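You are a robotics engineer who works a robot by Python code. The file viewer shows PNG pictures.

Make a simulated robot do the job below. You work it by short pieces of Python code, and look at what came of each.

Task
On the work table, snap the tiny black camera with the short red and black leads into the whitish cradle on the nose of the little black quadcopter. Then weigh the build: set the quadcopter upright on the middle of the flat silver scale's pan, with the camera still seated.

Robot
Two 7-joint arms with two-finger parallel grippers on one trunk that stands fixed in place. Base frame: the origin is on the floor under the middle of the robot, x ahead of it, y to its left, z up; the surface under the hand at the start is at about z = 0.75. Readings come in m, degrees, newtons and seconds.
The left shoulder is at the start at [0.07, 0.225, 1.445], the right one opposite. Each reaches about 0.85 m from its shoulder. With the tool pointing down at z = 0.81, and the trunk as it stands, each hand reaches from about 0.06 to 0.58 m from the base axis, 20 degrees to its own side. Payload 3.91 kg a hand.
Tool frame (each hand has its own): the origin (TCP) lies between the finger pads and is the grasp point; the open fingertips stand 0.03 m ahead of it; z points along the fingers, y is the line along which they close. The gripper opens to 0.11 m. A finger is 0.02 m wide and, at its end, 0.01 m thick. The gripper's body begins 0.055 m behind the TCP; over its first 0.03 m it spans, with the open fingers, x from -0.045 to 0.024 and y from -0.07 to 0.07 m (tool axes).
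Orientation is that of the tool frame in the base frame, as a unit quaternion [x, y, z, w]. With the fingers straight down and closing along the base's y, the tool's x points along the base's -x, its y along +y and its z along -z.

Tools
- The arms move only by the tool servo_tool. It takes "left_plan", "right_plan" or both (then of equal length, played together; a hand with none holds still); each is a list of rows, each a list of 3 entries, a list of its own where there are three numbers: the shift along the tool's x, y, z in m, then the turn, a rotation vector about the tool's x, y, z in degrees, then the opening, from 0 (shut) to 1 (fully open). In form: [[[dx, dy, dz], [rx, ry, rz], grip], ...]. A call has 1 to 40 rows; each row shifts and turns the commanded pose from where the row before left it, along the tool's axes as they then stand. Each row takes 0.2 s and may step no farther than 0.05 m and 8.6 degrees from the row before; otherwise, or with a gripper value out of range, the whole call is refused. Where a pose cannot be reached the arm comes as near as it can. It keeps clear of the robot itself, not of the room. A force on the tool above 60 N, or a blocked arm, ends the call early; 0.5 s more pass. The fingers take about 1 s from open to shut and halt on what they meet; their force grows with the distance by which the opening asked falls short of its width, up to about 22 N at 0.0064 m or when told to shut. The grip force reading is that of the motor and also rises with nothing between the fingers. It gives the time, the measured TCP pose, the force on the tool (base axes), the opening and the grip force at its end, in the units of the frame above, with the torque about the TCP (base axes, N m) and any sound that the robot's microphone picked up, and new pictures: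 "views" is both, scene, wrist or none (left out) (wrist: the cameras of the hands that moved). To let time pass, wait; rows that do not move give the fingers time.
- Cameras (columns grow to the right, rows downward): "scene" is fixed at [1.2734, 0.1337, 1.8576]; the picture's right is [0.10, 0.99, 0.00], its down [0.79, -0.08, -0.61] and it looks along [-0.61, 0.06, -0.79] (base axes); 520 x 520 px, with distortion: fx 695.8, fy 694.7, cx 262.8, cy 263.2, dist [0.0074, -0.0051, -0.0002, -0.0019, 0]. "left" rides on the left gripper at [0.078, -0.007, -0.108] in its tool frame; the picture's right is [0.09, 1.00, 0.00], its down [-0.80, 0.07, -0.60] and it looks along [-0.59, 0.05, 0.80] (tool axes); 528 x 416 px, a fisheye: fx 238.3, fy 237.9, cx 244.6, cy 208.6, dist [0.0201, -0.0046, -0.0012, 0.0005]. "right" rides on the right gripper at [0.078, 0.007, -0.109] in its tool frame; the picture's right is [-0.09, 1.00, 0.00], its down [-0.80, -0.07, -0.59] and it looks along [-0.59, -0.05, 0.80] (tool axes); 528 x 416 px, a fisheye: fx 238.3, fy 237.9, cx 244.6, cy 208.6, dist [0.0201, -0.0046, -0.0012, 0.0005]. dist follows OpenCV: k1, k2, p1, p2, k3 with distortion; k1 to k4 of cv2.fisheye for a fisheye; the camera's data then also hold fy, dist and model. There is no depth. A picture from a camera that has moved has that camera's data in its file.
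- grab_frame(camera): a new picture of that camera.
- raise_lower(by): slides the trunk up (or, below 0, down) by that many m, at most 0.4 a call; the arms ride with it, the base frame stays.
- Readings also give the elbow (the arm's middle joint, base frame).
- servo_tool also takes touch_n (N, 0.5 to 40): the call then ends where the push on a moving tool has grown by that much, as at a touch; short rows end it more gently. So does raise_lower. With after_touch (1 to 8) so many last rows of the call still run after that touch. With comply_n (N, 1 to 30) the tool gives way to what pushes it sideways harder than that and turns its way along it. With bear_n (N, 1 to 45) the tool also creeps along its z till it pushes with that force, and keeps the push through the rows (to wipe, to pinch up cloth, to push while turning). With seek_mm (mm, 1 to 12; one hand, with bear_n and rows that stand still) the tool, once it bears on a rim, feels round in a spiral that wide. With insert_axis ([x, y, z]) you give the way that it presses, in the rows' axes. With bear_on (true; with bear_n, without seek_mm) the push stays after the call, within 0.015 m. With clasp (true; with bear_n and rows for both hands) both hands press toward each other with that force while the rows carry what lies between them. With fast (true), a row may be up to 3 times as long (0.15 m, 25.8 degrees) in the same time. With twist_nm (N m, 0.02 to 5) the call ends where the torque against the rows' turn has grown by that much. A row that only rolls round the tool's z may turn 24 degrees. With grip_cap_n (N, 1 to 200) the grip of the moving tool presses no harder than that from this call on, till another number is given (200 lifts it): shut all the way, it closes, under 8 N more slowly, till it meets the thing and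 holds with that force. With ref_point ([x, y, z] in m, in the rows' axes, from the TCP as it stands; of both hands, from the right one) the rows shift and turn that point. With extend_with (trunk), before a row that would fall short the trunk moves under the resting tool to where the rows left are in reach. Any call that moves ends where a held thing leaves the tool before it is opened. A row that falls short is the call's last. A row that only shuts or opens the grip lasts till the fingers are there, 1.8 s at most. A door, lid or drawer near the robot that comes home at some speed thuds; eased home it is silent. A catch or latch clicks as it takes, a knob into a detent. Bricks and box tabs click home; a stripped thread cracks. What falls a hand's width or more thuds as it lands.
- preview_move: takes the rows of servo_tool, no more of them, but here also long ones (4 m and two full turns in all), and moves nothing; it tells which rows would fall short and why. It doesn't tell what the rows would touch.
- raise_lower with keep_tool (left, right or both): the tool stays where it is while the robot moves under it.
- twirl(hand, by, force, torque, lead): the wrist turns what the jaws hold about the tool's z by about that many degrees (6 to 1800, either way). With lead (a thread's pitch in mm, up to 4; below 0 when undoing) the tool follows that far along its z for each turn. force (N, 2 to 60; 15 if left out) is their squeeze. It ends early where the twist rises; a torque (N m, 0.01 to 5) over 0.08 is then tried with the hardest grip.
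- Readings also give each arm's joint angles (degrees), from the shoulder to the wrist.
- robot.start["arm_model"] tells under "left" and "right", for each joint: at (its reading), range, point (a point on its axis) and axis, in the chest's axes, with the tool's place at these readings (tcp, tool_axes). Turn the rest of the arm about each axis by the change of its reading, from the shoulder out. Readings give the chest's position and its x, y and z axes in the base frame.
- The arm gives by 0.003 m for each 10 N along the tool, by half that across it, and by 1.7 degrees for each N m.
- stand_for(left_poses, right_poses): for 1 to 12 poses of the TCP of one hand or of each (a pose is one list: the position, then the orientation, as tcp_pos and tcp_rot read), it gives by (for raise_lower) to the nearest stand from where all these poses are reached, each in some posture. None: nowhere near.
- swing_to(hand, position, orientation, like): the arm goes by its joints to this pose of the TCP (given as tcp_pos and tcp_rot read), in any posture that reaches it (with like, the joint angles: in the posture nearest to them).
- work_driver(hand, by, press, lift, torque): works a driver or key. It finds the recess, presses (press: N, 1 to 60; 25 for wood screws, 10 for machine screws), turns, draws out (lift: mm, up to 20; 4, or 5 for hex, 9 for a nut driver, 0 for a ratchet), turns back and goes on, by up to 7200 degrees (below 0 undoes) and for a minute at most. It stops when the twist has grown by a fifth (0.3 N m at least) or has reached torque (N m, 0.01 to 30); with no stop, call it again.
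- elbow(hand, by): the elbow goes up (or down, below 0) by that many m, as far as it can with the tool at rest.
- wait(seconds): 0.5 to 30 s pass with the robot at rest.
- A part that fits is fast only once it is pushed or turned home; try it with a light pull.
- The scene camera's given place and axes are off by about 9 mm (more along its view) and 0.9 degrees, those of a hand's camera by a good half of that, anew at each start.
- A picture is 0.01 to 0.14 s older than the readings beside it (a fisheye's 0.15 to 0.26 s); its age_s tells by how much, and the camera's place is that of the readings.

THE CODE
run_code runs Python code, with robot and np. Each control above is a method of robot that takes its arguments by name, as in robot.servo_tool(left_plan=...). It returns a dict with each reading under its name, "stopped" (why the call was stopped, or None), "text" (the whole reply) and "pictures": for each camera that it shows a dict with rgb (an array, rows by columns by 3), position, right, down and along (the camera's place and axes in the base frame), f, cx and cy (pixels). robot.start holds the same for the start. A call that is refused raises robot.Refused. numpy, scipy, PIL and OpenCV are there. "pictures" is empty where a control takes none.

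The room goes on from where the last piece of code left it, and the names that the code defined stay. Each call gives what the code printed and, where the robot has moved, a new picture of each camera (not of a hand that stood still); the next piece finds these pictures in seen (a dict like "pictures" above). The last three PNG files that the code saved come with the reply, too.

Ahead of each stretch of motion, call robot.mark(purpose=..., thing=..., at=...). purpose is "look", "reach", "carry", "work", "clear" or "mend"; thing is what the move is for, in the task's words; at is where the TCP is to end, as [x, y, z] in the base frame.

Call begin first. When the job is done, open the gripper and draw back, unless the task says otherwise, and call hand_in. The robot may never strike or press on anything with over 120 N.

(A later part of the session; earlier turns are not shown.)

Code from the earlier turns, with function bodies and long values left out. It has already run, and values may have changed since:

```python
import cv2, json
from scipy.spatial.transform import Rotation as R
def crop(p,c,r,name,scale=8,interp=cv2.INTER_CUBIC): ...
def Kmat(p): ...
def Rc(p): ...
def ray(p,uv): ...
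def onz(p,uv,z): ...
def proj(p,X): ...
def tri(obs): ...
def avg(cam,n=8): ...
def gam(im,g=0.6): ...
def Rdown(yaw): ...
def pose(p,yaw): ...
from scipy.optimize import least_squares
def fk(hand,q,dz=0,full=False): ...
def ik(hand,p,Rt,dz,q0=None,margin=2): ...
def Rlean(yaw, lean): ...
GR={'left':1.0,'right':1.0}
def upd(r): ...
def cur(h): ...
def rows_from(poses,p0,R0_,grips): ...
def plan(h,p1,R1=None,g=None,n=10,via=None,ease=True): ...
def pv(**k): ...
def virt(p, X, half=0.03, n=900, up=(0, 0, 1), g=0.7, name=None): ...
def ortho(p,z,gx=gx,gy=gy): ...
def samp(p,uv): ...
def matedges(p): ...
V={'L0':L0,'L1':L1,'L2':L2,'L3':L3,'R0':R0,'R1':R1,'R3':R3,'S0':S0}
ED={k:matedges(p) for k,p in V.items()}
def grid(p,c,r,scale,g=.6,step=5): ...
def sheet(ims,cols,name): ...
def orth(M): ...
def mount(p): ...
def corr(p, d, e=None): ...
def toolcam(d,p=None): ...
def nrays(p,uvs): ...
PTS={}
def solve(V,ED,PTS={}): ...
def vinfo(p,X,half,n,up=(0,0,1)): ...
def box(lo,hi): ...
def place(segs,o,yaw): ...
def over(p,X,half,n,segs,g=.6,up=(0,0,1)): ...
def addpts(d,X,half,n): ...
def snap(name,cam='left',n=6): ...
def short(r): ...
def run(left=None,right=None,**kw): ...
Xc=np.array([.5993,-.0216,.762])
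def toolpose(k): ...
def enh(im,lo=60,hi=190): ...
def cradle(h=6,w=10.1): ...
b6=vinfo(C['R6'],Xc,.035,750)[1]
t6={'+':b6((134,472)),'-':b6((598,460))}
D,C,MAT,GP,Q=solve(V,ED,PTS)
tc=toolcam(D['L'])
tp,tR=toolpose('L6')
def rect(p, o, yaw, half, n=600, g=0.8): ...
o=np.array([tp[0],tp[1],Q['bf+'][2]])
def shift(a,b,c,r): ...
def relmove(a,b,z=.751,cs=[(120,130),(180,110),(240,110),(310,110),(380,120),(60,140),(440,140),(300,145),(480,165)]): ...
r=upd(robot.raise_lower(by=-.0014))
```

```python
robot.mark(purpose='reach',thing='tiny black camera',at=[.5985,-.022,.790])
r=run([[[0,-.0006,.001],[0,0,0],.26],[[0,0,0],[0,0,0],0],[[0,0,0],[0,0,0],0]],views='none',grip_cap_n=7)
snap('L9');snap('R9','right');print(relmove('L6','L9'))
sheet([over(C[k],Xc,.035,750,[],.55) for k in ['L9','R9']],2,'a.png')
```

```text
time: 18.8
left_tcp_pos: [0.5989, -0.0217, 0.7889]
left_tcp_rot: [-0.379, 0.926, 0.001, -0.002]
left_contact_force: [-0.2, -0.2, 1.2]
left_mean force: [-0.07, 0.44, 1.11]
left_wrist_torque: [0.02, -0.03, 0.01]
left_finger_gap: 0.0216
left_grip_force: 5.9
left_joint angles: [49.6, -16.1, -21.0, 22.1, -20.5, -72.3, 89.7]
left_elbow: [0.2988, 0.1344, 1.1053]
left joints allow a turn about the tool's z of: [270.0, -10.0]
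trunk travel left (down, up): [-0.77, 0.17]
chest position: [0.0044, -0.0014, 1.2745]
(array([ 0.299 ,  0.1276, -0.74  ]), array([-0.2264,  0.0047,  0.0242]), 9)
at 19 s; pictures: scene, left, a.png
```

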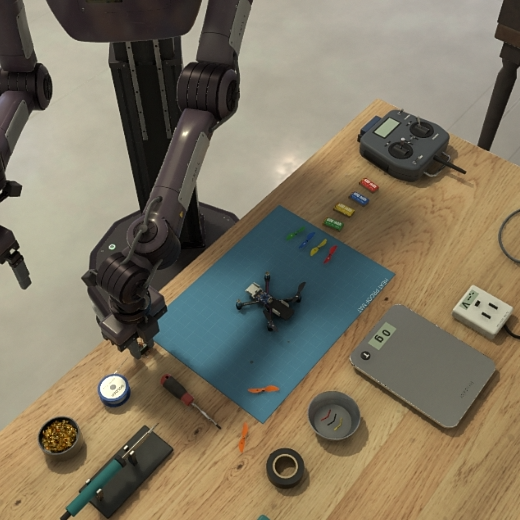

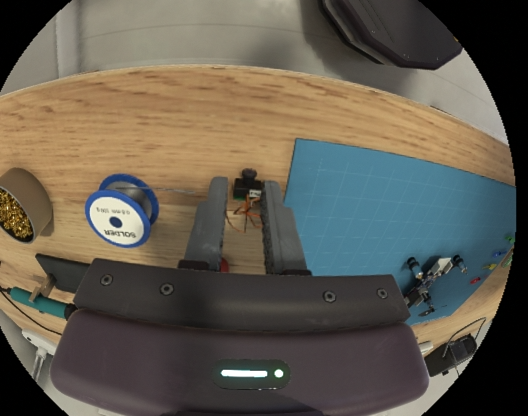

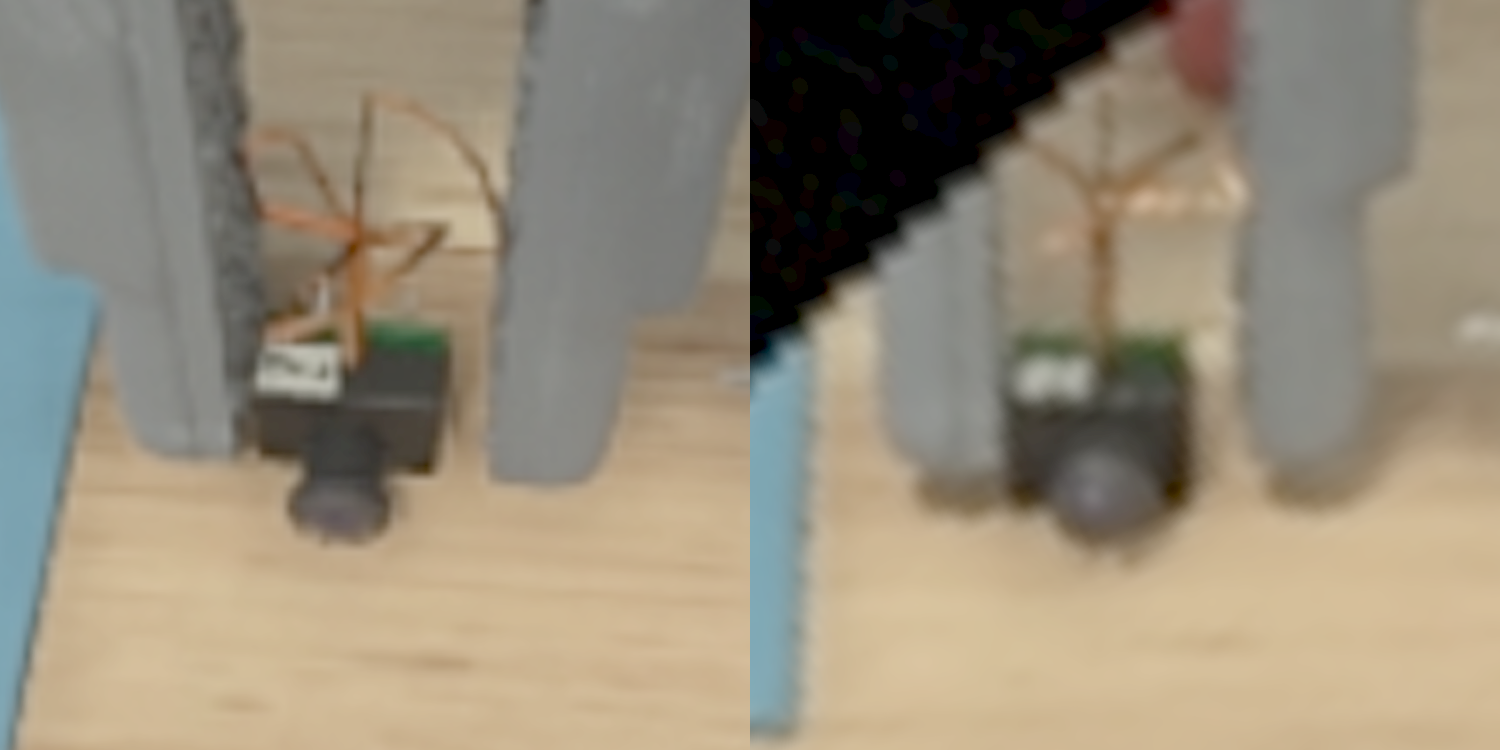

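```python
robot.mark(purpose='mend',thing='tiny black camera',at=[.5985,-.022,.792])
Z=[0,0,0]
r=run([[Z,Z,.245],[[0,0,-.003],Z,.245],[Z,Z,.245],[Z,Z,0],[Z,Z,0]],views='none',grip_cap_n=7)
snap('L10');snap('R10','right');print(relmove('L6','L10'))
sheet([over(C[k],Xc,.035,750,[],.55) for k in ['L10','R10']],2,'a.png')
```

```text
time: 20.9
left_tcp_pos: [0.5973, -0.0221, 0.7925]
left_tcp_rot: [-0.378, 0.926, -0.001, -0.001]
left_contact_force: [0.1, -0.5, -0.2]
left_mean force: [0.0, -0.14, -0.11]
left_wrist_torque: [0.02, 0.02, 0.04]
left_finger_gap: 0.0216
left_grip_force: 5.5
left_joint angles: [48.1, -15.4, -21.0, 25.3, -21.9, -73.6, 90.9]
left_elbow: [0.2948, 0.1383, 1.097]
left joints allow a turn about the tool's z of: [270.0, -10.0]
trunk travel left (down, up): [-0.77, 0.17]
chest position: [0.0047, -0.0015, 1.2744]
(array([ 0.838 ,  0.6158, -3.5735]), array([-0.0107,  0.1279,  0.0093]), 9)
at 21 s; pictures: scene, left, a.png
```

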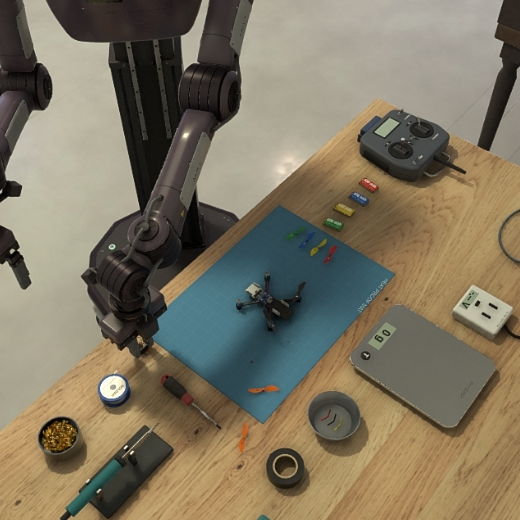

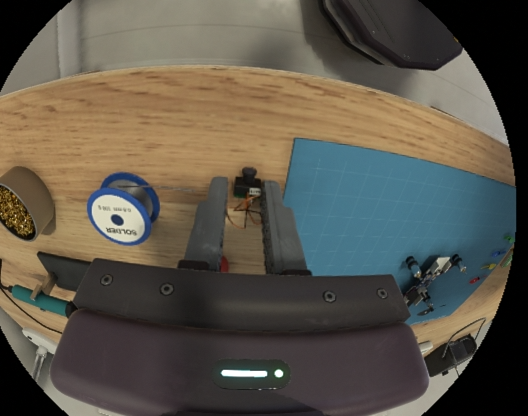

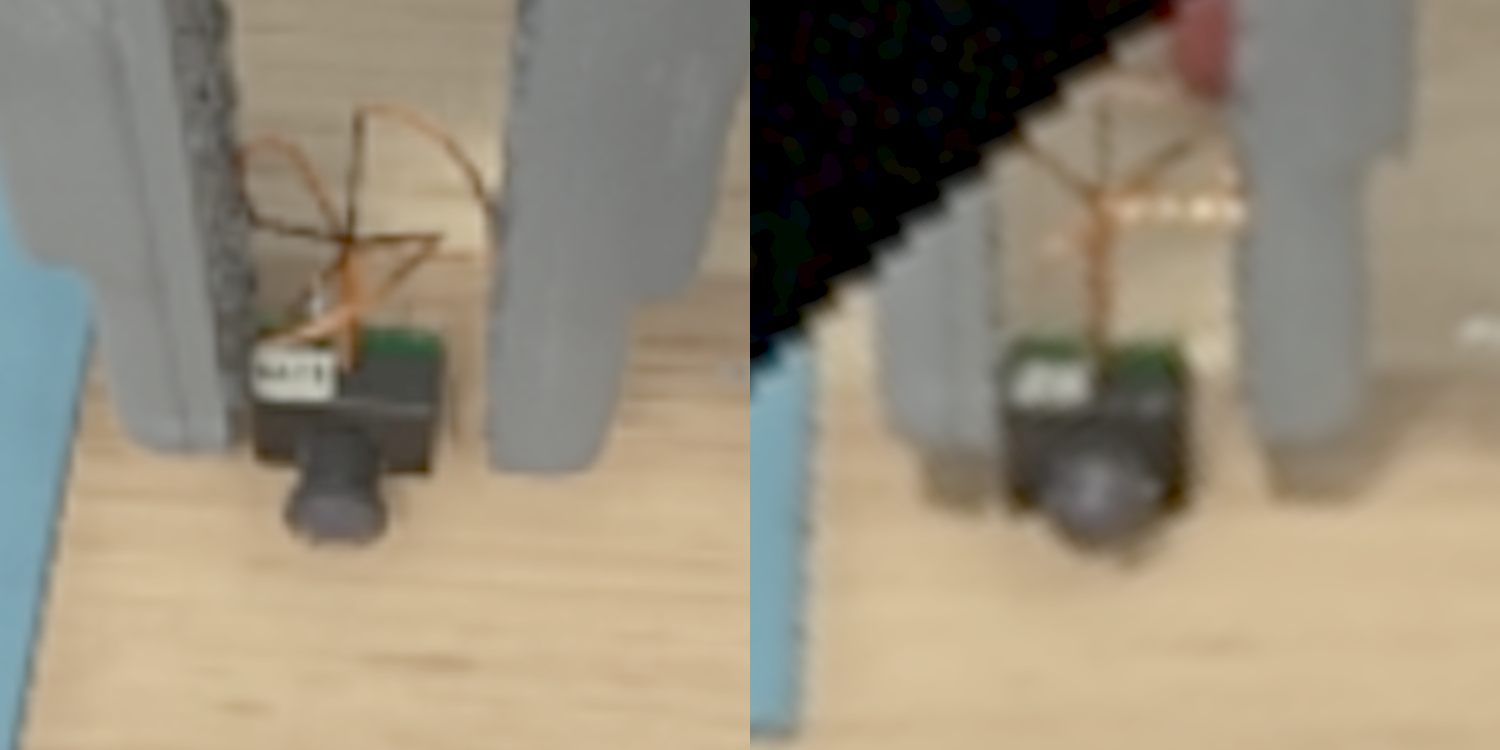

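```python
robot.mark(purpose='carry',thing='tiny black camera',at=[.598,-.022,.857])
r=upd(robot.raise_lower(by=.065));short(r)
snap('L11');snap('R11','right')
print(shift(V['L10'],V['L11'],(248,187),(12,9)))
def tview(k): return dict(tc,rgb=V[k]['rgb'])
Xt=np.array([.003,0,.022])
sheet([over(tview(k),Xt,.025,750,[],.5,up=(0,0,-1)) for k in ['L6','L11']],2,'a.png')
print(pv(left_plan=plan('left',[.49,.192,.832],Rdown(48),None,10)))
```

```text
time: 22.3
left_tcp_pos: [0.5988, -0.0222, 0.8563]
left_tcp_rot: [-0.378, 0.926, -0.001, -0.001]
left_contact_force: [0.7, -0.6, -0.6]
left_wrist_torque: [0.0, 0.01, -0.01]
left_finger_gap: 0.0216
left_grip_force: 6.3
left_joint angles: [48.1, -15.4, -21.0, 25.5, -22.1, -73.8, 91.0]
left_elbow: [0.2959, 0.1383, 1.1609]
trunk travel left (down, up): [-0.835, 0.105]
chest position: [0.0069, -0.0009, 1.3398]
(array([-0.0337,  0.1665]), 0.9864958726391795)
every row is in reach
at 22 s; pictures: scene, right, left, a.png
```

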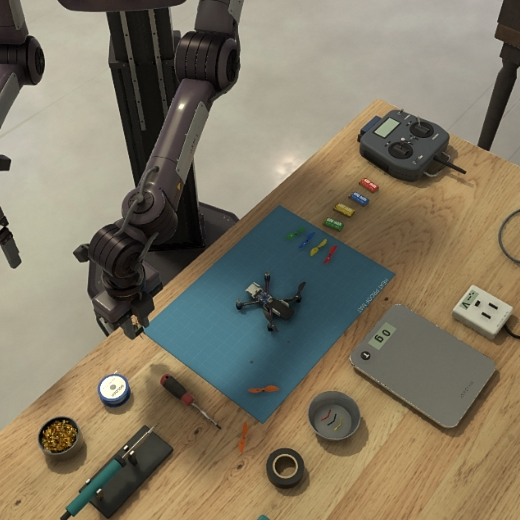

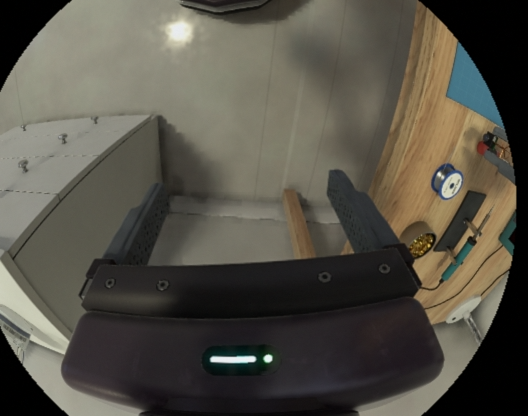

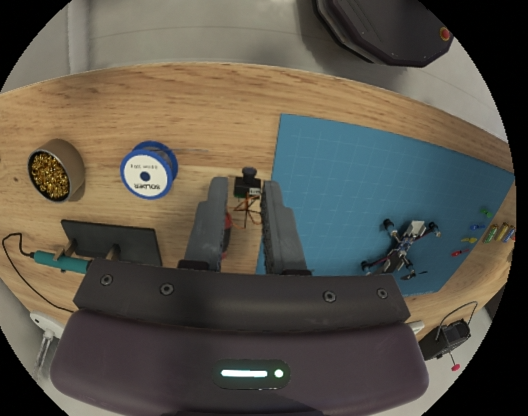

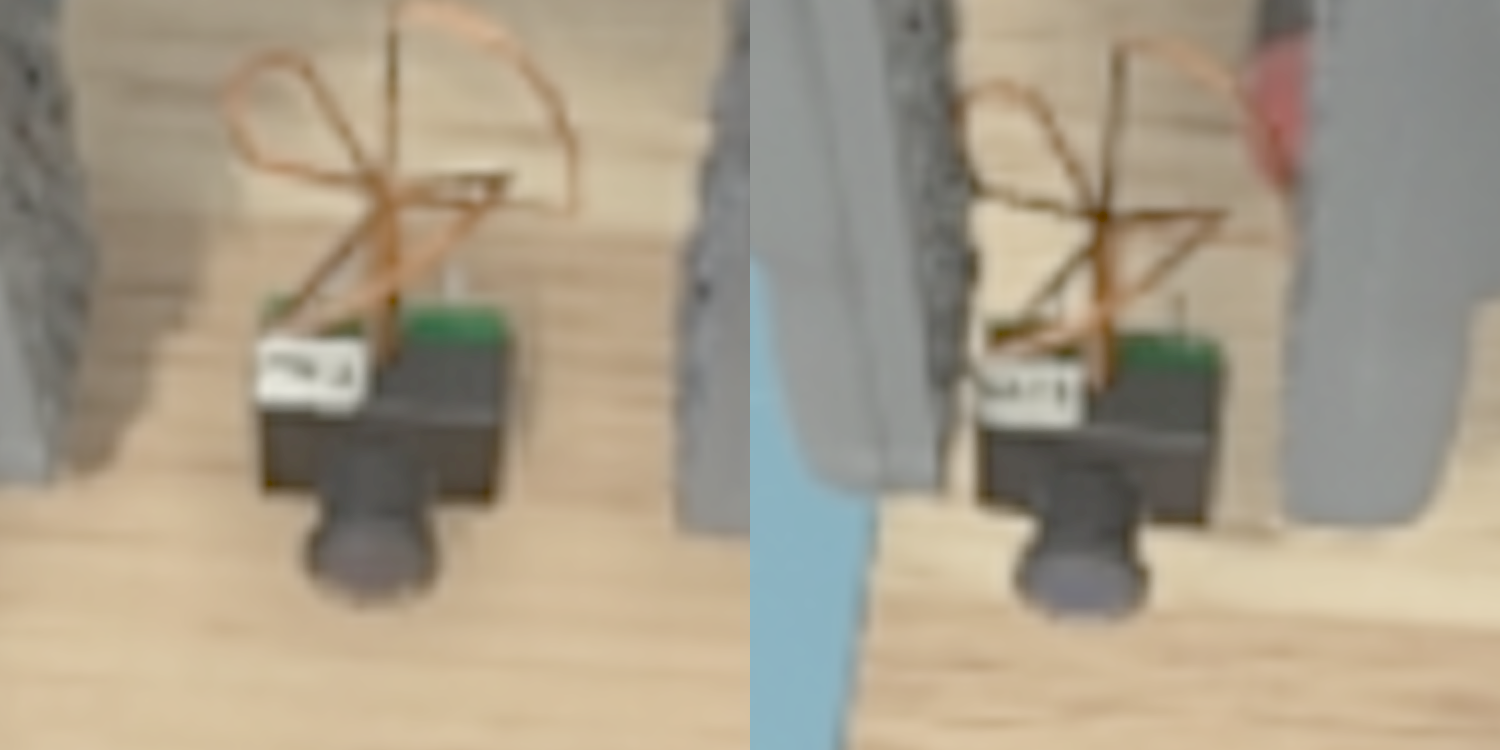

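```python
bk=vinfo(tc,Xt,.025,750,(0,0,-1))[1]
a6={'bf+':((260,492),38.1),'bf-':((500,505),38.1),'tf+':((253,404),27.2),'tf-':((510,418),27.4),'tb+':((262,297),24.1),'tb-':((513,308),24.1),'lens':((372,560),30.9),'hub':((387,188),7.7),'a1':((396,0),-1),'a2':((300,60),-1),'a3':((516,176),-1),'white':((311,372),25.8)}
M6={k:onz(tc,bk(xy),z/1000) for k,(xy,z) in a6.items()}
org=np.r_[np.mean([M6[k][:2] for k in ['bf+','bf-','tb+','tb-']],0),.0381]
print(org);MOD={k:v-org for k,v in M6.items()};print({k:np.round(v*1000,1) for k,v in MOD.items()})
def inhand(o,z0=.0415,sz=.0004):
    ks=list(o);P=np.array([MOD[k] for k in ks]);U=np.array([bk(o[k]) for k in ks])
    f=lambda x:np.r_[(proj(tc,x[:3]+R.from_rotvec(x[3:]).apply(P))-U).ravel()/.3,(x[2]-z0)/sz]
    s=least_squares(f,np.r_[0,0,z0,0,0,0],x_scale=.001);print('inhand',s.x[:3]*1000,np.degrees(s.x[3:]),'rms',np.sqrt(np.mean(s.fun**2)));return s.x[:3],R.from_rotvec(s.x[3:])
o11={'bf+':(226,503),'bf-':(460,528),'tf+':(225,422),'tf-':(470,448),'tb+':(237,318),'tb-':(475,342),'lens':(333,580),'hub':(355,218),'a1':(371,46),'a2':(284,90),'a3':(478,214),'white':(281,393)}
Hp,HR=inhand(o11)
K0=(Q['kc-r']+Q['kc-f']+Q['kc+r']+Q['kc+f'])/4
for a,b in [((Q['kf+']+Q['kf-'])/2,Q['kchip']),(Q['kf+'],Q['kf-'])]:print(np.degrees(np.arctan2(*(b-a)[1::-1])))
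print(K0)
```

```text
[-0.0005 -0.0004  0.0381]
{'bf+': array([4. , 8.7, 0. ]), 'bf-': array([ 3.7, -8.8,  0. ]), 'tf+': array([  3.2,   8.8, -10.9]), 'tf-': array([  2.8,  -8.9, -10.7]), 'tb+': array([ -3.6,   8.8, -14. ]), 'tb-': array([ -4.1,  -8.6, -14. ]), 'lens': array([12.7, -0.2, -7.2]), 'hub': array([ -1.2,  -0. , -30.4]), 'a1': array([ -9. ,   0.1, -39.1]), 'a2': array([ -3.8,   5.4, -39.1]), 'a3': array([  3.9,  -7.9, -39.1]), 'white': array([  1.2,   4.9, -12.3])}
inhand [-0.8619  2.2403 42.1446] [-1.2541  0.0461  2.3387] rms 1.1032138407155772
45.1004846397049
-43.90418245787958
[0.4878 0.1914 0.7723]
at 22 s; pictures: none, as the robot has not moved
```

```python
Ry=R.from_euler('z',-1.2,degrees=True)
MOD={k:Ry.inv().apply(v) for k,v in MOD.items()}
Hp,HR=inhand(o11,.0416,.0002)
def tcp_for(pos,yaw):
    Rt=Rdown(yaw)*HR.inv();return pos-Rt.apply(Hp),Rt
KY=45.3;U=np.array([np.cos(np.radians(KY)),np.sin(np.radians(KY)),0])
seat=K0+U*.0024-[0,0,.0067]
p,Rt=tcp_for(seat+[0,0,.022],KY);print(p)
lp=plan('left',p,Rt,None,12,via=[[.50,.15,.862],[p[0],p[1],.858]])
t=pv(left_plan=lp);print(t)
if 'every row' in t:
    robot.mark(purpose='carry',thing='tiny black camera',at=p.tolist())
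    r=run(lp,views='none');snap('L12')
    print(shift(V['L11'],V['L12'],(248,187),(12,9)))
    sheet([over(C['L12'],K0,.025,750,s,.7) for s in ([],place(cradle(6.7),K0,KY))],2,'a.png')
```

```text
inhand [-0.6719  2.2139 41.787 ] [-1.2477 -0.1108  1.1543] rms 1.1281133274460258
[0.49   0.1918 0.8295]
every row is in reach
time: 25.7
left_tcp_pos: [0.4881, 0.1919, 0.8289]
left_tcp_rot: [-0.398, 0.917, -0.01, 0.003]
left_contact_force: [-1.0, 0.3, 0.8]
left_wrist_torque: [-0.03, 0.0, 0.0]
left_finger_gap: 0.0216
left_grip_force: 5.5
left_joint angles: [10.7, 1.7, 2.2, 78.1, -47.7, -86.9, 92.1]
left_elbow: [0.145, 0.2361, 1.0497]
left joints allow a turn about the tool's z of: [340.0, -180.0]
trunk travel left (down, up): [-0.835, 0.105]
chest position: [0.0054, -0.0012, 1.3408]
(array([ 0.0382, -0.1387]), 0.9904326044596369)
at 26 s; pictures: scene, left, a.png
```

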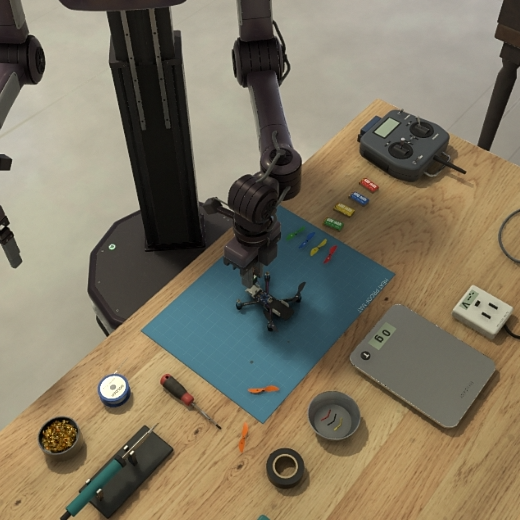

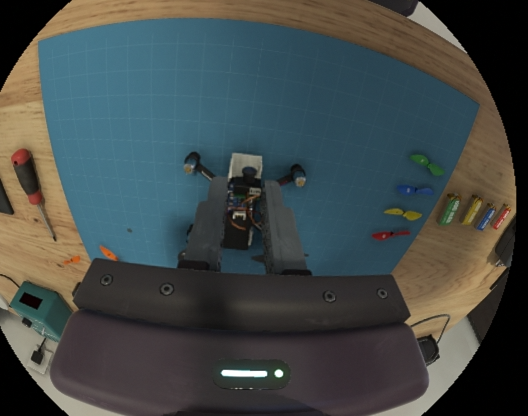

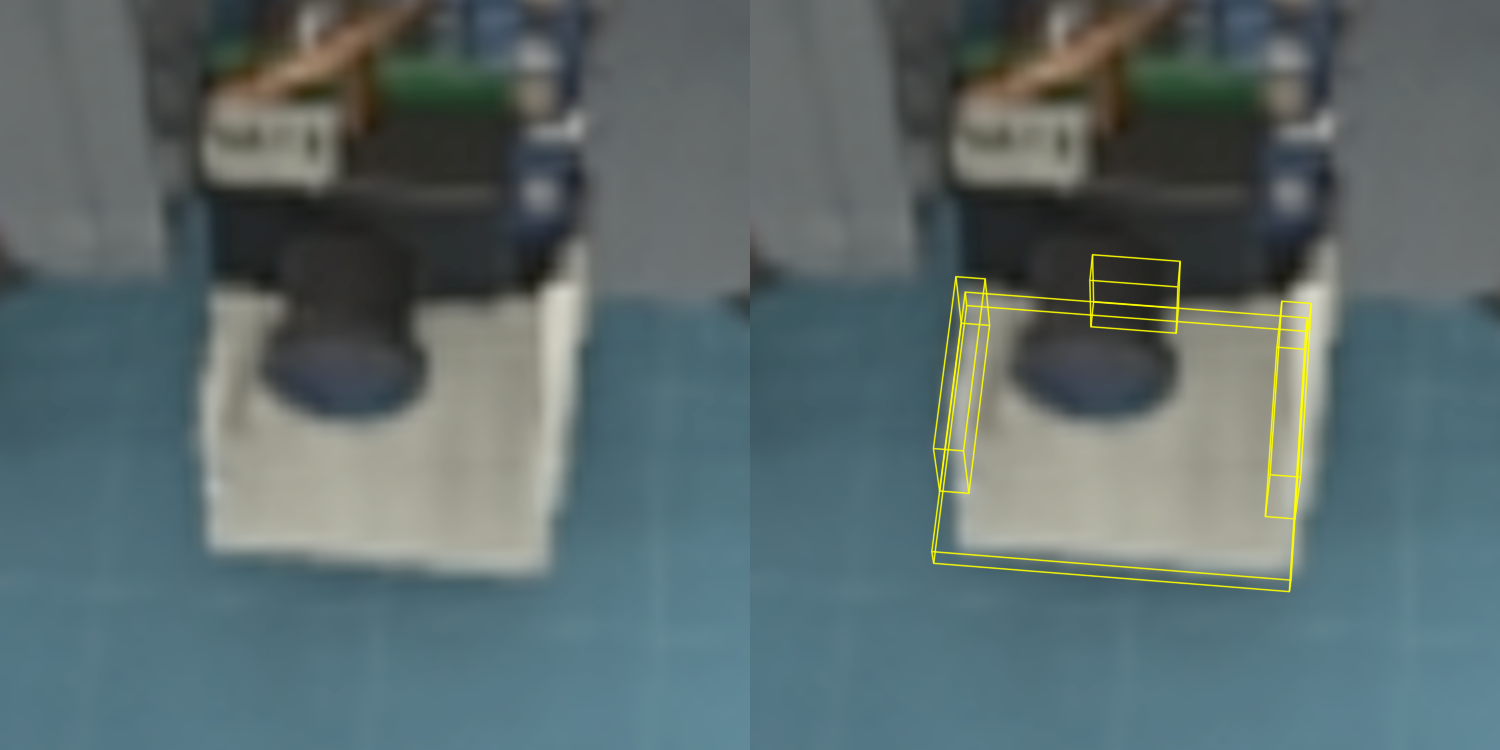

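```python
addpts({'kf+':dict(L12=(206,552)),'kf-':dict(L12=(550,578)),'kc-r':dict(L12=(562,288)),'kc-f':dict(L12=(549,452)),'kc+f':dict(L12=(208,430))},K0,.025,750)
def resolve(keys):
    global D,MAT,GP,Q,tc
    D,Cn,MAT,GP,Q=solve({k:V[k] for k in keys},ED,PTS);C.update(Cn);tc=toolcam(D['L'])
KEYS=['L0','L1','L2','L3','R0','R1','R3','S0','L4','L5','R5','L6','R6','L12']
tc_old=tc;resolve(KEYS);print(tc['position'],tc_old['position'])
# carry the in-hand pose over to the refitted mount
Mx=Rc(tc)@Rc(tc_old).T;Hp=tc['position']+Mx@(Hp-tc_old['position']);HR=R.from_matrix(Mx)*HR
K0=(Q['kc-r']+Q['kc-f']+Q['kc+r']+Q['kc+f'])/4
Rk=R.from_euler('z',KY,degrees=True)
for n,X in Q.items():
    if n[0]=='k':print(n,np.round(Rk.inv().apply(X-K0)*1000,1),{k:np.round(proj(C[k],X)[0]-uv,1).tolist() for k,uv in PTS[n].items() if k=='L12'})
tp,tR=toolpose('L12');print(tp,K0)
print('camera base in cradle frame',Rk.inv().apply(tp+tR.apply(Hp)-K0)*1000,((tR*HR)*Rdown(KY).inv()).as_rotvec(degrees=True))
sheet([rect(C['L12'],K0-[0,0,dz],KY,.02,700,.8) for dz in (0,.008)],2,'a.png')
```

```text
rms 0.3955743733113725 {'L': array([ 0.0006, -0.0065,  0.0016, -0.0013, -0.003 , -0.002 ]), 'R': array([ 0.0014, -0.0046, -0.0004,  0.0077, -0.    , -0.0014]), 'S': array([ 0.0002,  0.0009, -0.004 ,  0.0044, -0.0022, -0.0048])} 
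sdL [0.0003 0.0017 0.0018 0.0018 0.0015 0.0011] 
mat [0.5091 0.2269 0.7517 0.7874 0.2989 0.4187] 45.11575034386811 [0.0009 0.0006 0.0023 0.0015 0.0007 0.0008] 
grip [ 0.0097  0.0278  0.0262 -0.0665  0.0428  0.0235] [0.0011 0.0022 0.0021 0.0025 0.0013 0.0007]
[[-0.0882 -0.2768  0.2794 -0.3687 -0.045  -0.7201]
 [ 0.4017  0.4811  0.5641 -0.6707  0.1607  1.2376]
 [ 0.4601  0.0595 -0.3984 -0.2077 -0.3189 -0.2003]
 [-0.1372  0.3003  0.1198  0.1753 -0.1016  0.7135]
 [-0.0282 -0.4452 -0.477  -1.0606  0.526   0.3435]
 [ 0.4553 -0.1466  0.096  -0.1699 -0.6911 -0.8734]
 [-0.4594  0.4369 -0.0788  0.3086  0.4446  0.4877]
 [ 0.0586 -0.0006  0.0436  0.0318  0.0892  0.1082]
 [-0.4049 -0.7531 -0.1024 -0.7387  0.2354 -0.1572]
 [-0.2688  0.5    -0.24    1.6532  0.4189  0.1944]
 [-0.0608  0.8537  0.3997  0.8434 -0.2741  0.518 ]
 [ 0.5539 -1.1547  0.6796  0.6173 -0.0874 -0.3485]
 [ 0.2572 -0.3878 -0.0457 -0.2807 -0.1383 -0.4812]
 [-0.861   0.2136 -1.0473 -0.2702  0.2259 -0.8877]]
[ 0.0825 -0.0064 -0.103 ] [ 0.0827 -0.0065 -0.1029]
kf+ [-11.7  11.5  -7.3] {'L12': [0.4, 0.2]}
kf- [-11.3 -11.8  -8.2] {'L12': [0.1, 0.1]}
ktab [7.8 0.1 0.2] {}
kc-r [  6.2 -11.3  -0.1] {'L12': [-0.1, -0.1]}
kc-f [ -6.  -11.1  -0.4] {'L12': [-0.0, -0.3]}
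kc+r [ 6.4 11.2  0.1] {}
kc+f [-6.6 11.2  0.4] {'L12': [-0.1, -0.2]}
kg+ [18.5  4.4 -5.7] {}
kg- [18.3 -4.7 -5.9] {}
kchip [29.2 -0.2 -5.3] {}
[0.4876 0.1915 0.8295] [0.4882 0.1916 0.7727]
camera base in cradle frame [ 0.3734  1.6997 15.0845] [ 0.0969 -0.0469  0.3546]
at 26 s; pictures: a.png
```

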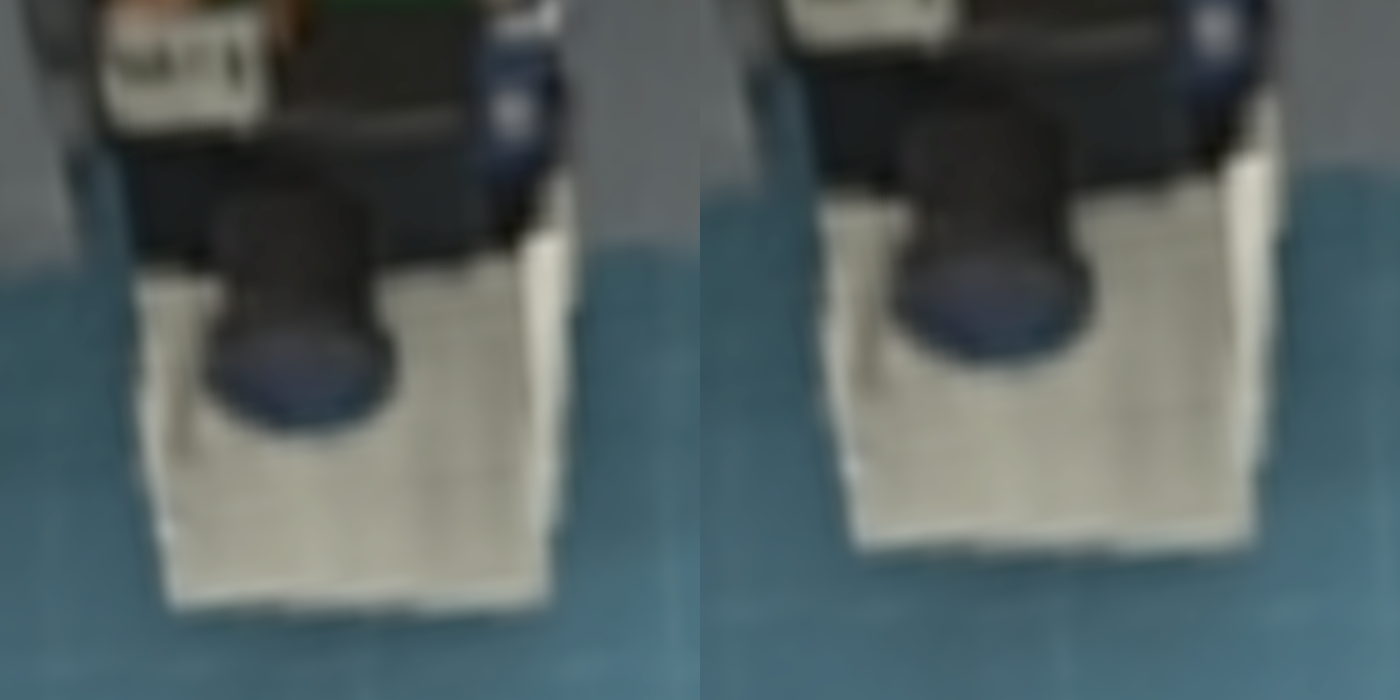

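```python
def rel(d_k,n,g=None,rot=None):
    d=cur('left')[1].inv().apply(Rk.apply(np.array(d_k)/1000.));g=GR['left'] if g is None else g
    rv=np.zeros(3) if rot is None else cur('left')[1].inv().apply(Rk.apply(rot))
    return [[(d/n).tolist(),(rv/n).tolist(),g] for i in range(n)]
robot.mark(purpose='carry',thing='tiny black camera',at=[.490,.1912,.816])
r=run(rel([1.3,-1.7,-13],4),views='none');snap('L13')
print(shift(V['L12'],V['L13'],(248,187),(10,8)))
sheet([over(C['L13'],K0,.025,750,s,.7) for s in ([],place(cradle(6.7),K0,KY))],2,'a.png')
```

```text
time: 27.0
left_tcp_pos: [0.4908, 0.1903, 0.8165]
left_tcp_rot: [-0.398, 0.918, -0.011, 0.003]
left_contact_force: [0.1, -0.3, -0.4]
left_wrist_torque: [0.03, 0.03, 0.02]
left_finger_gap: 0.0216
left_grip_force: 5.6
left_joint angles: [11.5, 3.4, -0.3, 75.3, -45.7, -83.9, 92.2]
left_elbow: [0.1476, 0.2449, 1.0502]
left joints allow a turn about the tool's z of: [360.0, -170.0]
trunk travel left (down, up): [-0.835, 0.105]
chest position: [0.0053, -0.0012, 1.3408]
(array([ 0.0466, -0.084 ]), 0.9958340264342384)
at 27 s; pictures: scene, left, a.png
```

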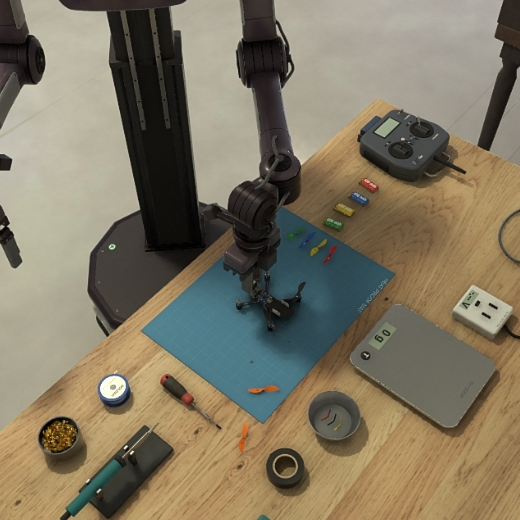

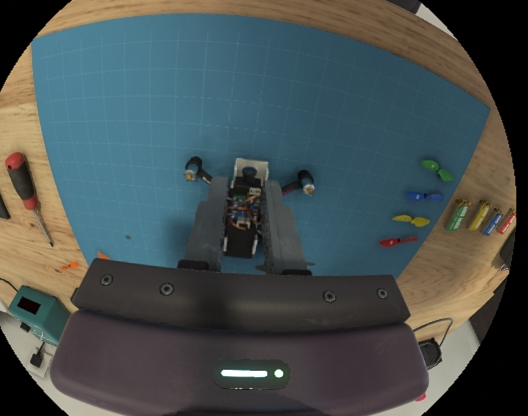

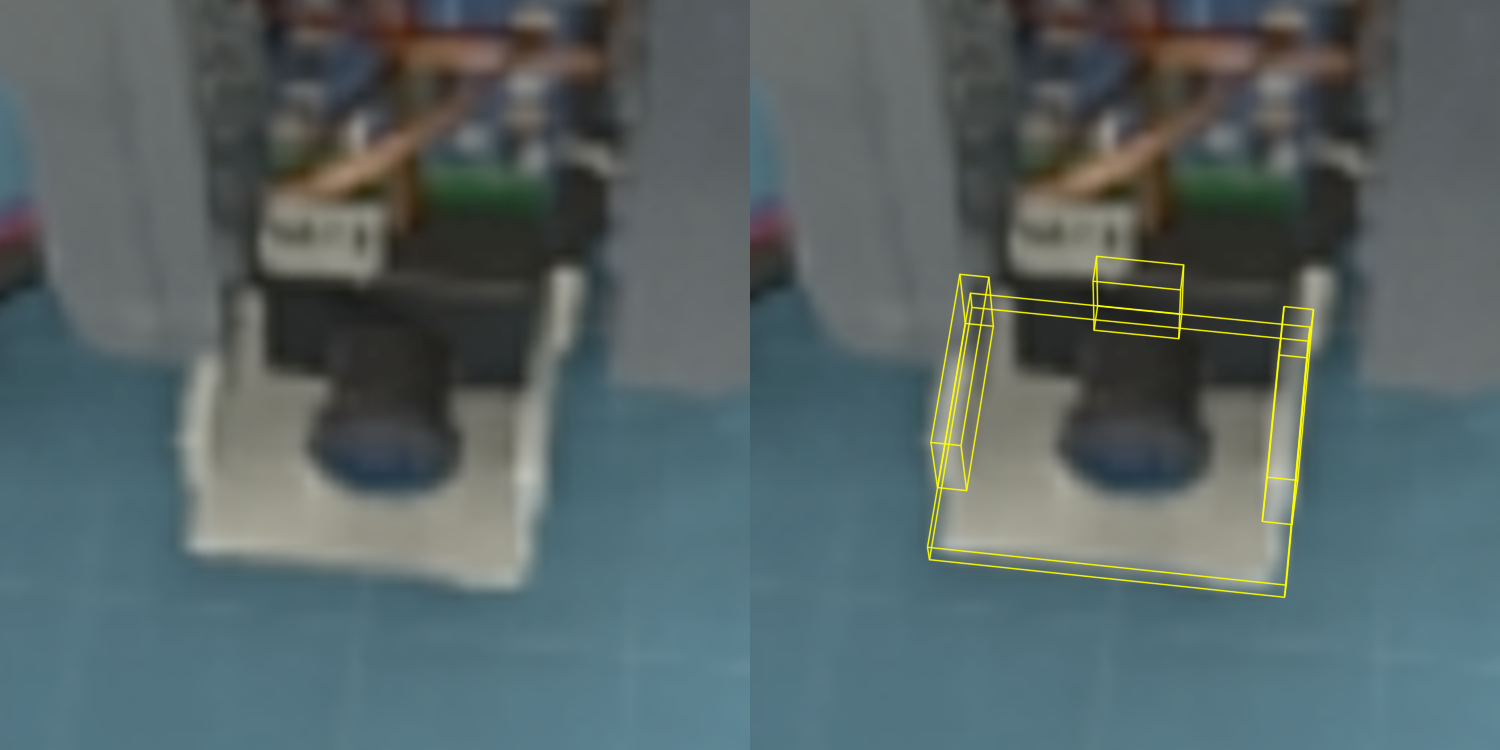

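```python
addpts({'kf+':dict(L13=(185,551)),'kf-':dict(L13=(527,590)),'kc+f':dict(L13=(194,436))},K0,.025,750)
def refit(k):
    global Hp,HR,K0
    KEYS.append(k);t0=tc;resolve(KEYS);Mx=Rc(tc)@Rc(t0).T;Hp=tc['position']+Mx@(Hp-t0['position']);HR=R.from_matrix(Mx)*HR
    K0=(Q['kc-r']+Q['kc-f']+Q['kc+r']+Q['kc+f'])/4
    for kk in KEYS[-2:]:
        tp,tR=toolpose(kk);print(kk,'camera base in cradle frame',Rk.inv().apply(tp+tR.apply(Hp)-K0)*1000,((tR*HR)*Rdown(KY).inv()).as_rotvec(degrees=True))
refit('L13')
for n,X in Q.items():
    if n[0]=='k':print(n,np.round(Rk.inv().apply(X-K0)*1000,1),{k:np.round(proj(C[k],X)[0]-uv,1).tolist() for k,uv in PTS[n].items() if k=='L13'})
tp,tR=toolpose('L13')
body=box([-3.9,-8.7,-11],[3.7,8.7,0])
sheet([over(C['L13'],K0,.02,700,place(cradle(6.7),K0,KY)+place(body,tp+tR.apply(Hp),tR*HR),.6),rect(C['L13'],K0+[0,0,.001],KY,.02,700,.7)],2,'a.png')
```

```text
rms 0.39048431316540494 {'L': array([ 0.0007, -0.0067,  0.0015, -0.0013, -0.0036, -0.0018]), 'R': array([ 0.0013, -0.0047, -0.0003,  0.0077, -0.0002, -0.0013]), 'S': array([ 0.0002,  0.0009, -0.0044,  0.0043, -0.0021, -0.0047])} 
sdL [0.0003 0.0017 0.0018 0.0015 0.0014 0.0011] 
mat [0.5091 0.227  0.7514 0.7873 0.299  0.4189] 45.10777125896462 [0.0009 0.0006 0.0023 0.0015 0.0006 0.0008] 
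grip [ 0.01    0.0278  0.0268 -0.0668  0.0425  0.0233] [0.0011 0.0022 0.002  0.0024 0.0013 0.0007]
[[-0.0135 -0.1354  0.2065 -0.1741 -0.0556 -0.4698]
 [ 0.5363  0.512   0.3831 -0.5004  0.1691  1.4633]
 [ 0.5143  0.1409 -0.4901 -0.2089 -0.3528 -0.0925]
 [-0.0796  0.3877  0.0397  0.1443 -0.1528  0.8512]
 [-0.0742 -0.3913 -0.4476 -0.9678  0.5738  0.3778]
 [ 0.4667 -0.1582  0.0978 -0.1823 -0.7056 -0.8762]
 [-0.453   0.4142 -0.0841  0.2892  0.4452  0.4735]
 [ 0.0615 -0.0022  0.0471  0.0319  0.0877  0.1054]
 [-0.3311 -0.712  -0.1134 -0.7741  0.1768 -0.0505]
 [-0.1918  0.5232 -0.2681  1.5802  0.3629  0.2459]
 [-0.0599  0.8159  0.3922  0.8226 -0.2707  0.5078]
 [ 0.6482 -1.1442  0.5985  0.5881 -0.1191 -0.3076]
 [ 0.2604 -0.4197 -0.0621 -0.3105 -0.1281 -0.5037]
 [-0.7429  0.3842 -1.2935 -0.1454  0.3197 -0.6559]
 [-0.5207 -0.5278  0.5275 -0.2511 -0.105  -1.1017]]
L12 camera base in cradle frame [ 0.3585  1.7063 15.1008] [ 0.089  -0.0574  0.3424]
L13 camera base in cradle frame [ 1.8539 -1.835   2.5433] [-0.0399 -0.1237  0.3677]
kf+ [-11.7  11.5  -7.3] {'L13': [0.0, -0.1]}
kf- [-11.3 -11.8  -8.2] {'L13': [-0.1, 0.1]}
ktab [7.8 0.1 0.2] {}
kc-r [  6.3 -11.3  -0.1] {}
kc-f [ -6.  -11.1  -0.4] {}
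kc+r [ 6.4 11.2  0.1] {}
kc+f [-6.7 11.2  0.4] {'L13': [0.0, 0.1]}
kg+ [18.5  4.4 -5.8] {}
kg- [18.3 -4.7 -5.9] {}
kchip [29.2 -0.2 -5.3] {}
at 27 s; pictures: a.png
```

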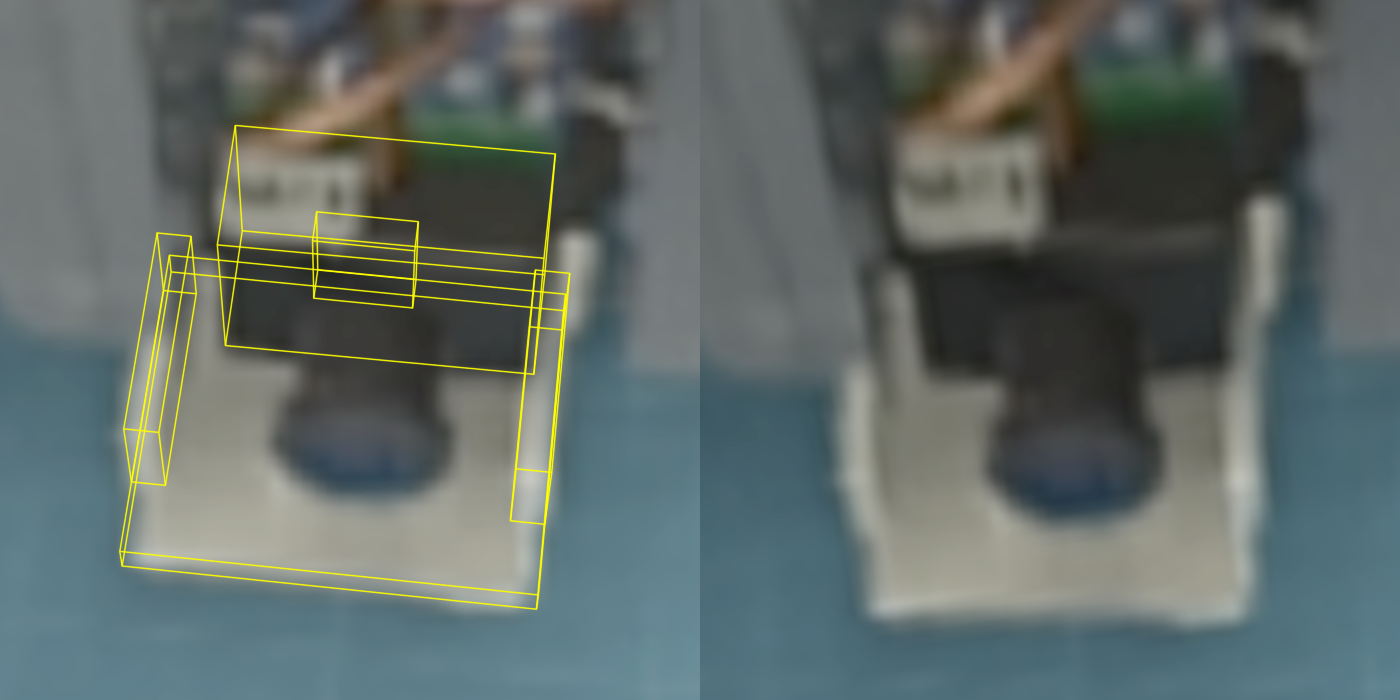

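```python
def where(k,ref='L13'):
    # camera base in the cradle frame, from tracked drone features
    tp,tR=toolpose(ref);Xs=[];us=[]
    for X,rr in [(Q['kf+'],(6,5)),(Q['kf-'],(6,5)),(onz(C[ref],(193,167),.767),(12,14)),(onz(C[ref],(306,180),.767),(12,14))]:
        c=proj(C[ref],X)[0];s,cc=shift(V[ref],V[k],c,rr);print('  ',np.round(s,2),round(cc,3));Xs.append(tR.inv().apply(X-tp));us.append(c+s)
    Xs=np.array(Xs);dz=tR.inv().apply(V[k]['tcp'][0]-V[ref]['tcp'][0])[2]
    s=least_squares(lambda x:np.r_[(proj(tc,Xs-x)-us).ravel()/.15,(x[2]-dz)/.0008],np.zeros(3),x_scale=.001)
    sh=shift(V[ref],V[k],(250,186),(10,8));print('slip px',sh,'dz read',dz)
    w=Rk.inv().apply(tp+tR.apply(Hp+s.x)-K0)*1000;print('camera base in cradle frame',w);return w
robot.mark(purpose='carry',thing='tiny black camera',at=[.4895,.1915,.814])
r=run(rel([-.1,1.75,-2],2),views='none');snap('L14');where('L14')
sheet([over(C['L14'],K0,.02,700,[],.6),rect(C['L14'],K0,KY,.02,700,.7)],2,'a.png')
```

```text
time: 27.6
left_tcp_pos: [0.4887, 0.1919, 0.814]
left_tcp_rot: [-0.398, 0.918, -0.011, 0.003]
left_contact_force: [0.1, 0.5, 0.7]
left_wrist_torque: [0.01, -0.06, 0.01]
left_finger_gap: 0.0216
left_grip_force: 5.7
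left_joint angles: [11.3, 3.7, -0.4, 75.1, -45.6, -83.4, 92.1]
left_elbow: [0.1445, 0.2439, 1.0527]
left joints allow a turn about the tool's z of: [360.0, -170.0]
trunk travel left (down, up): [-0.835, 0.105]
chest position: [0.0052, -0.0011, 1.3408]
   [-1.83  0.09] 0.997
   [-1.62 -0.45] 0.987
   [-2.66  0.06] 0.971
   [-1.26  0.16] 0.985
slip px (array([0.0142, 0.0568]), 0.9966763539253262) dz read 0.002438762463530442
camera base in cradle frame [ 2.6045 -0.4033  0.7083]
at 28 s; pictures: scene, a.png
```

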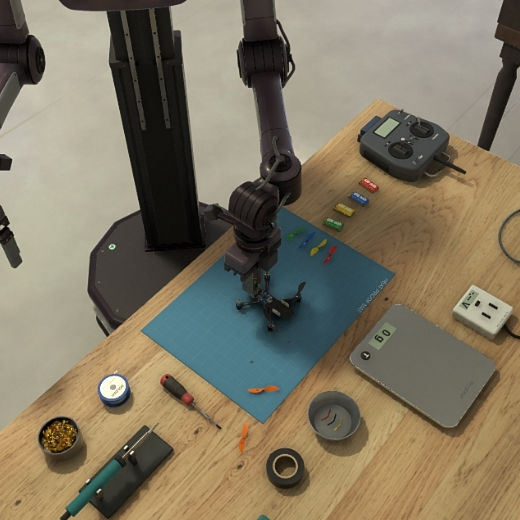

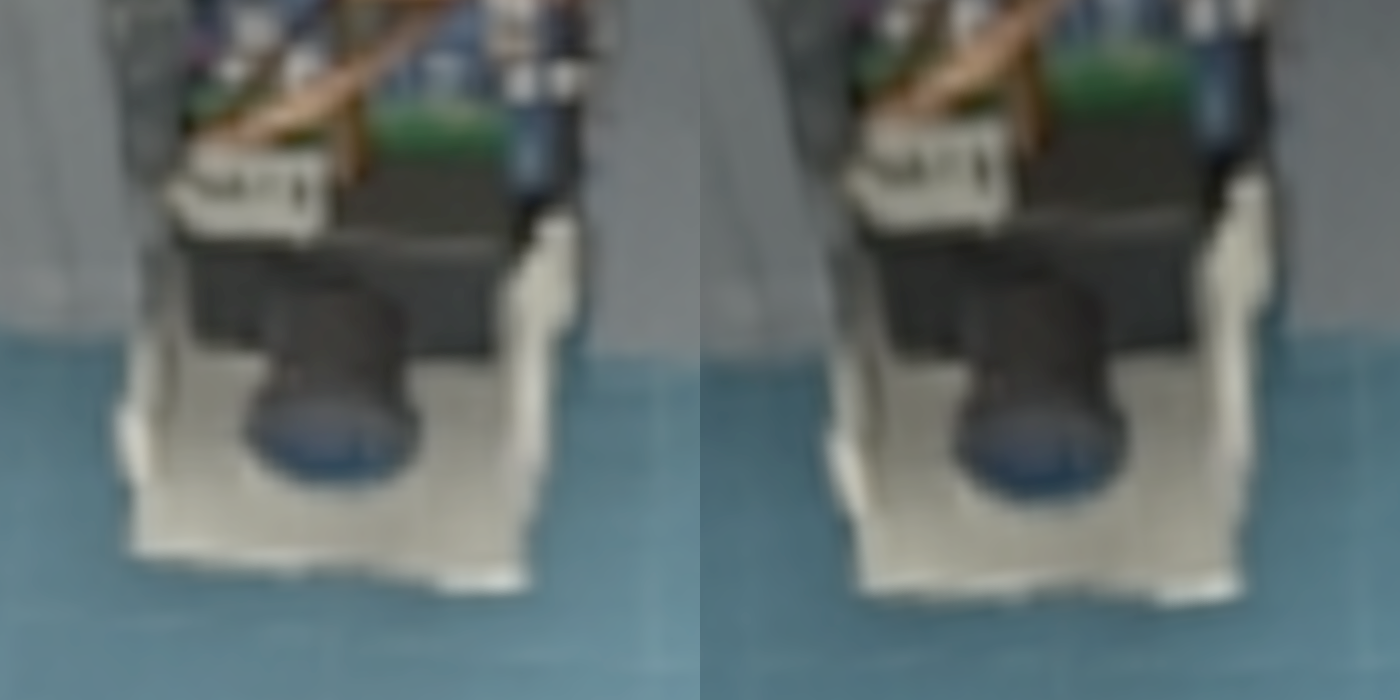

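```python
robot.mark(purpose='carry',thing='tiny black camera',at=[.489,.1913,.8065])
r=run(rel([-.9,.3,-.4],1)+rel([0,0,-7.6],10),views='none',touch_n=2.0);snap('L15');where('L15')
sheet([over(C['L15'],K0,.025,700,[],.6),rect(C['L15'],K0-[0,0,.0067],KY,.025,700,.7)],2,'a.png')
```

```text
time: 30.5
left_tcp_pos: [0.4894, 0.1908, 0.8079]
left_tcp_rot: [-0.398, 0.918, -0.011, 0.003]
left_contact_force: [0.4, 0.2, -0.2]
left_wrist_torque: [-0.04, -0.02, 0.01]
left_finger_gap: 0.0216
left_grip_force: 5.9
left_joint angles: [11.4, 4.3, -1.5, 74.1, -44.6, -82.1, 91.9]
left_elbow: [0.1495, 0.2471, 1.0512]
left joints allow a turn about the tool's z of: [360.0, -170.0]
trunk travel left (down, up): [-0.835, 0.105]
chest position: [0.0054, -0.0011, 1.3408]
heard: snap
stopped in row 11 (left hand): the force on the tool changed by as much as was asked; the commanded pose now lies on the row's line, as far along as the tool got
Traceback (most recent call last):
  File "code33", line 3, in <module>
    r=run(rel([-.9,.3,-.4],1)+rel([0,0,-7.6],10),views='none',touch_n=2.0);snap('L15');where('L15')
                                                                                       ~~~~~^^^^^^^
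  File "code32", line 6, in where
    c=proj(C[ref],X)[0];s,cc=shift(V[ref],V[k],c,rr);print('  ',np.round(s,2),round(cc,3));Xs.append(tR.inv().apply(X-tp));us.append(c+s)
                             ~~~~~^^^^^^^^^^^^^^^^^^
  File "code22", line 9, in shift
    cc,W=cv2.findTransformECC(A[y0:y0+2*r[1],x0:x0+2*r[0]].copy(),B,W,cv2.MOTION_TRANSLATION,(3,100,1e-5),None,3);return W[:,2]-[x0,y0],cc
         ~~~~~~~~~~~~~~~~~~~~^^^^^^^^^^^^^^^^^^^^^^^^^^^^^^^^^^^^^^^^^^^^^^^^^^^^^^^^^^^^^^^^^^^^^^^^^^^^^^^^^^^^
cv2.error: OpenCV(4.12.0) /io/opencv/modules/video/src/ecc.cpp:589: error: (-7:Iterations do not converge) The algorithm stopped before its convergence. The correlation is going to be minimized. Images may be uncorrelated or non-overlapped in function 'findTransformECC'
at 31 s; pictures: scene, left
```

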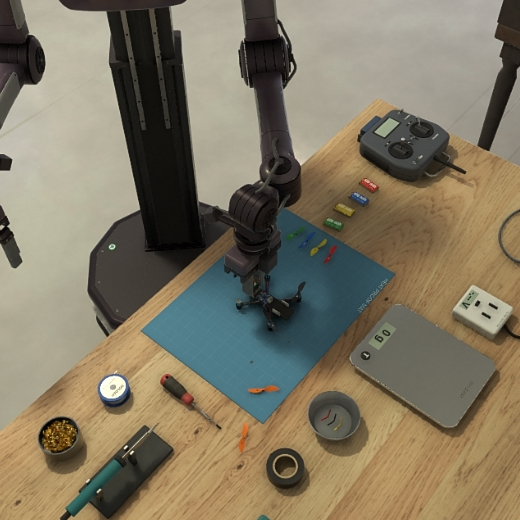

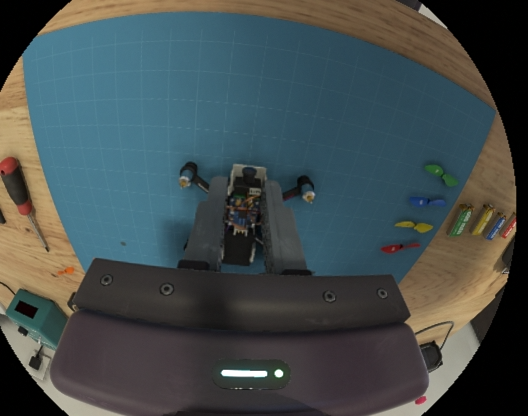

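```python
print(shift(V['L14'],V['L15'],(250,186),(10,8)))
sheet([over(tview(k),np.array([.003,.002,.034]),.025,700,[],.6,up=(0,0,-1)) for k in ['L14','L15']],2,'a.png')
```

```text
(array([-0.0916,  0.1447]), 0.9951970108113054)
at 31 s; pictures: a.png
```

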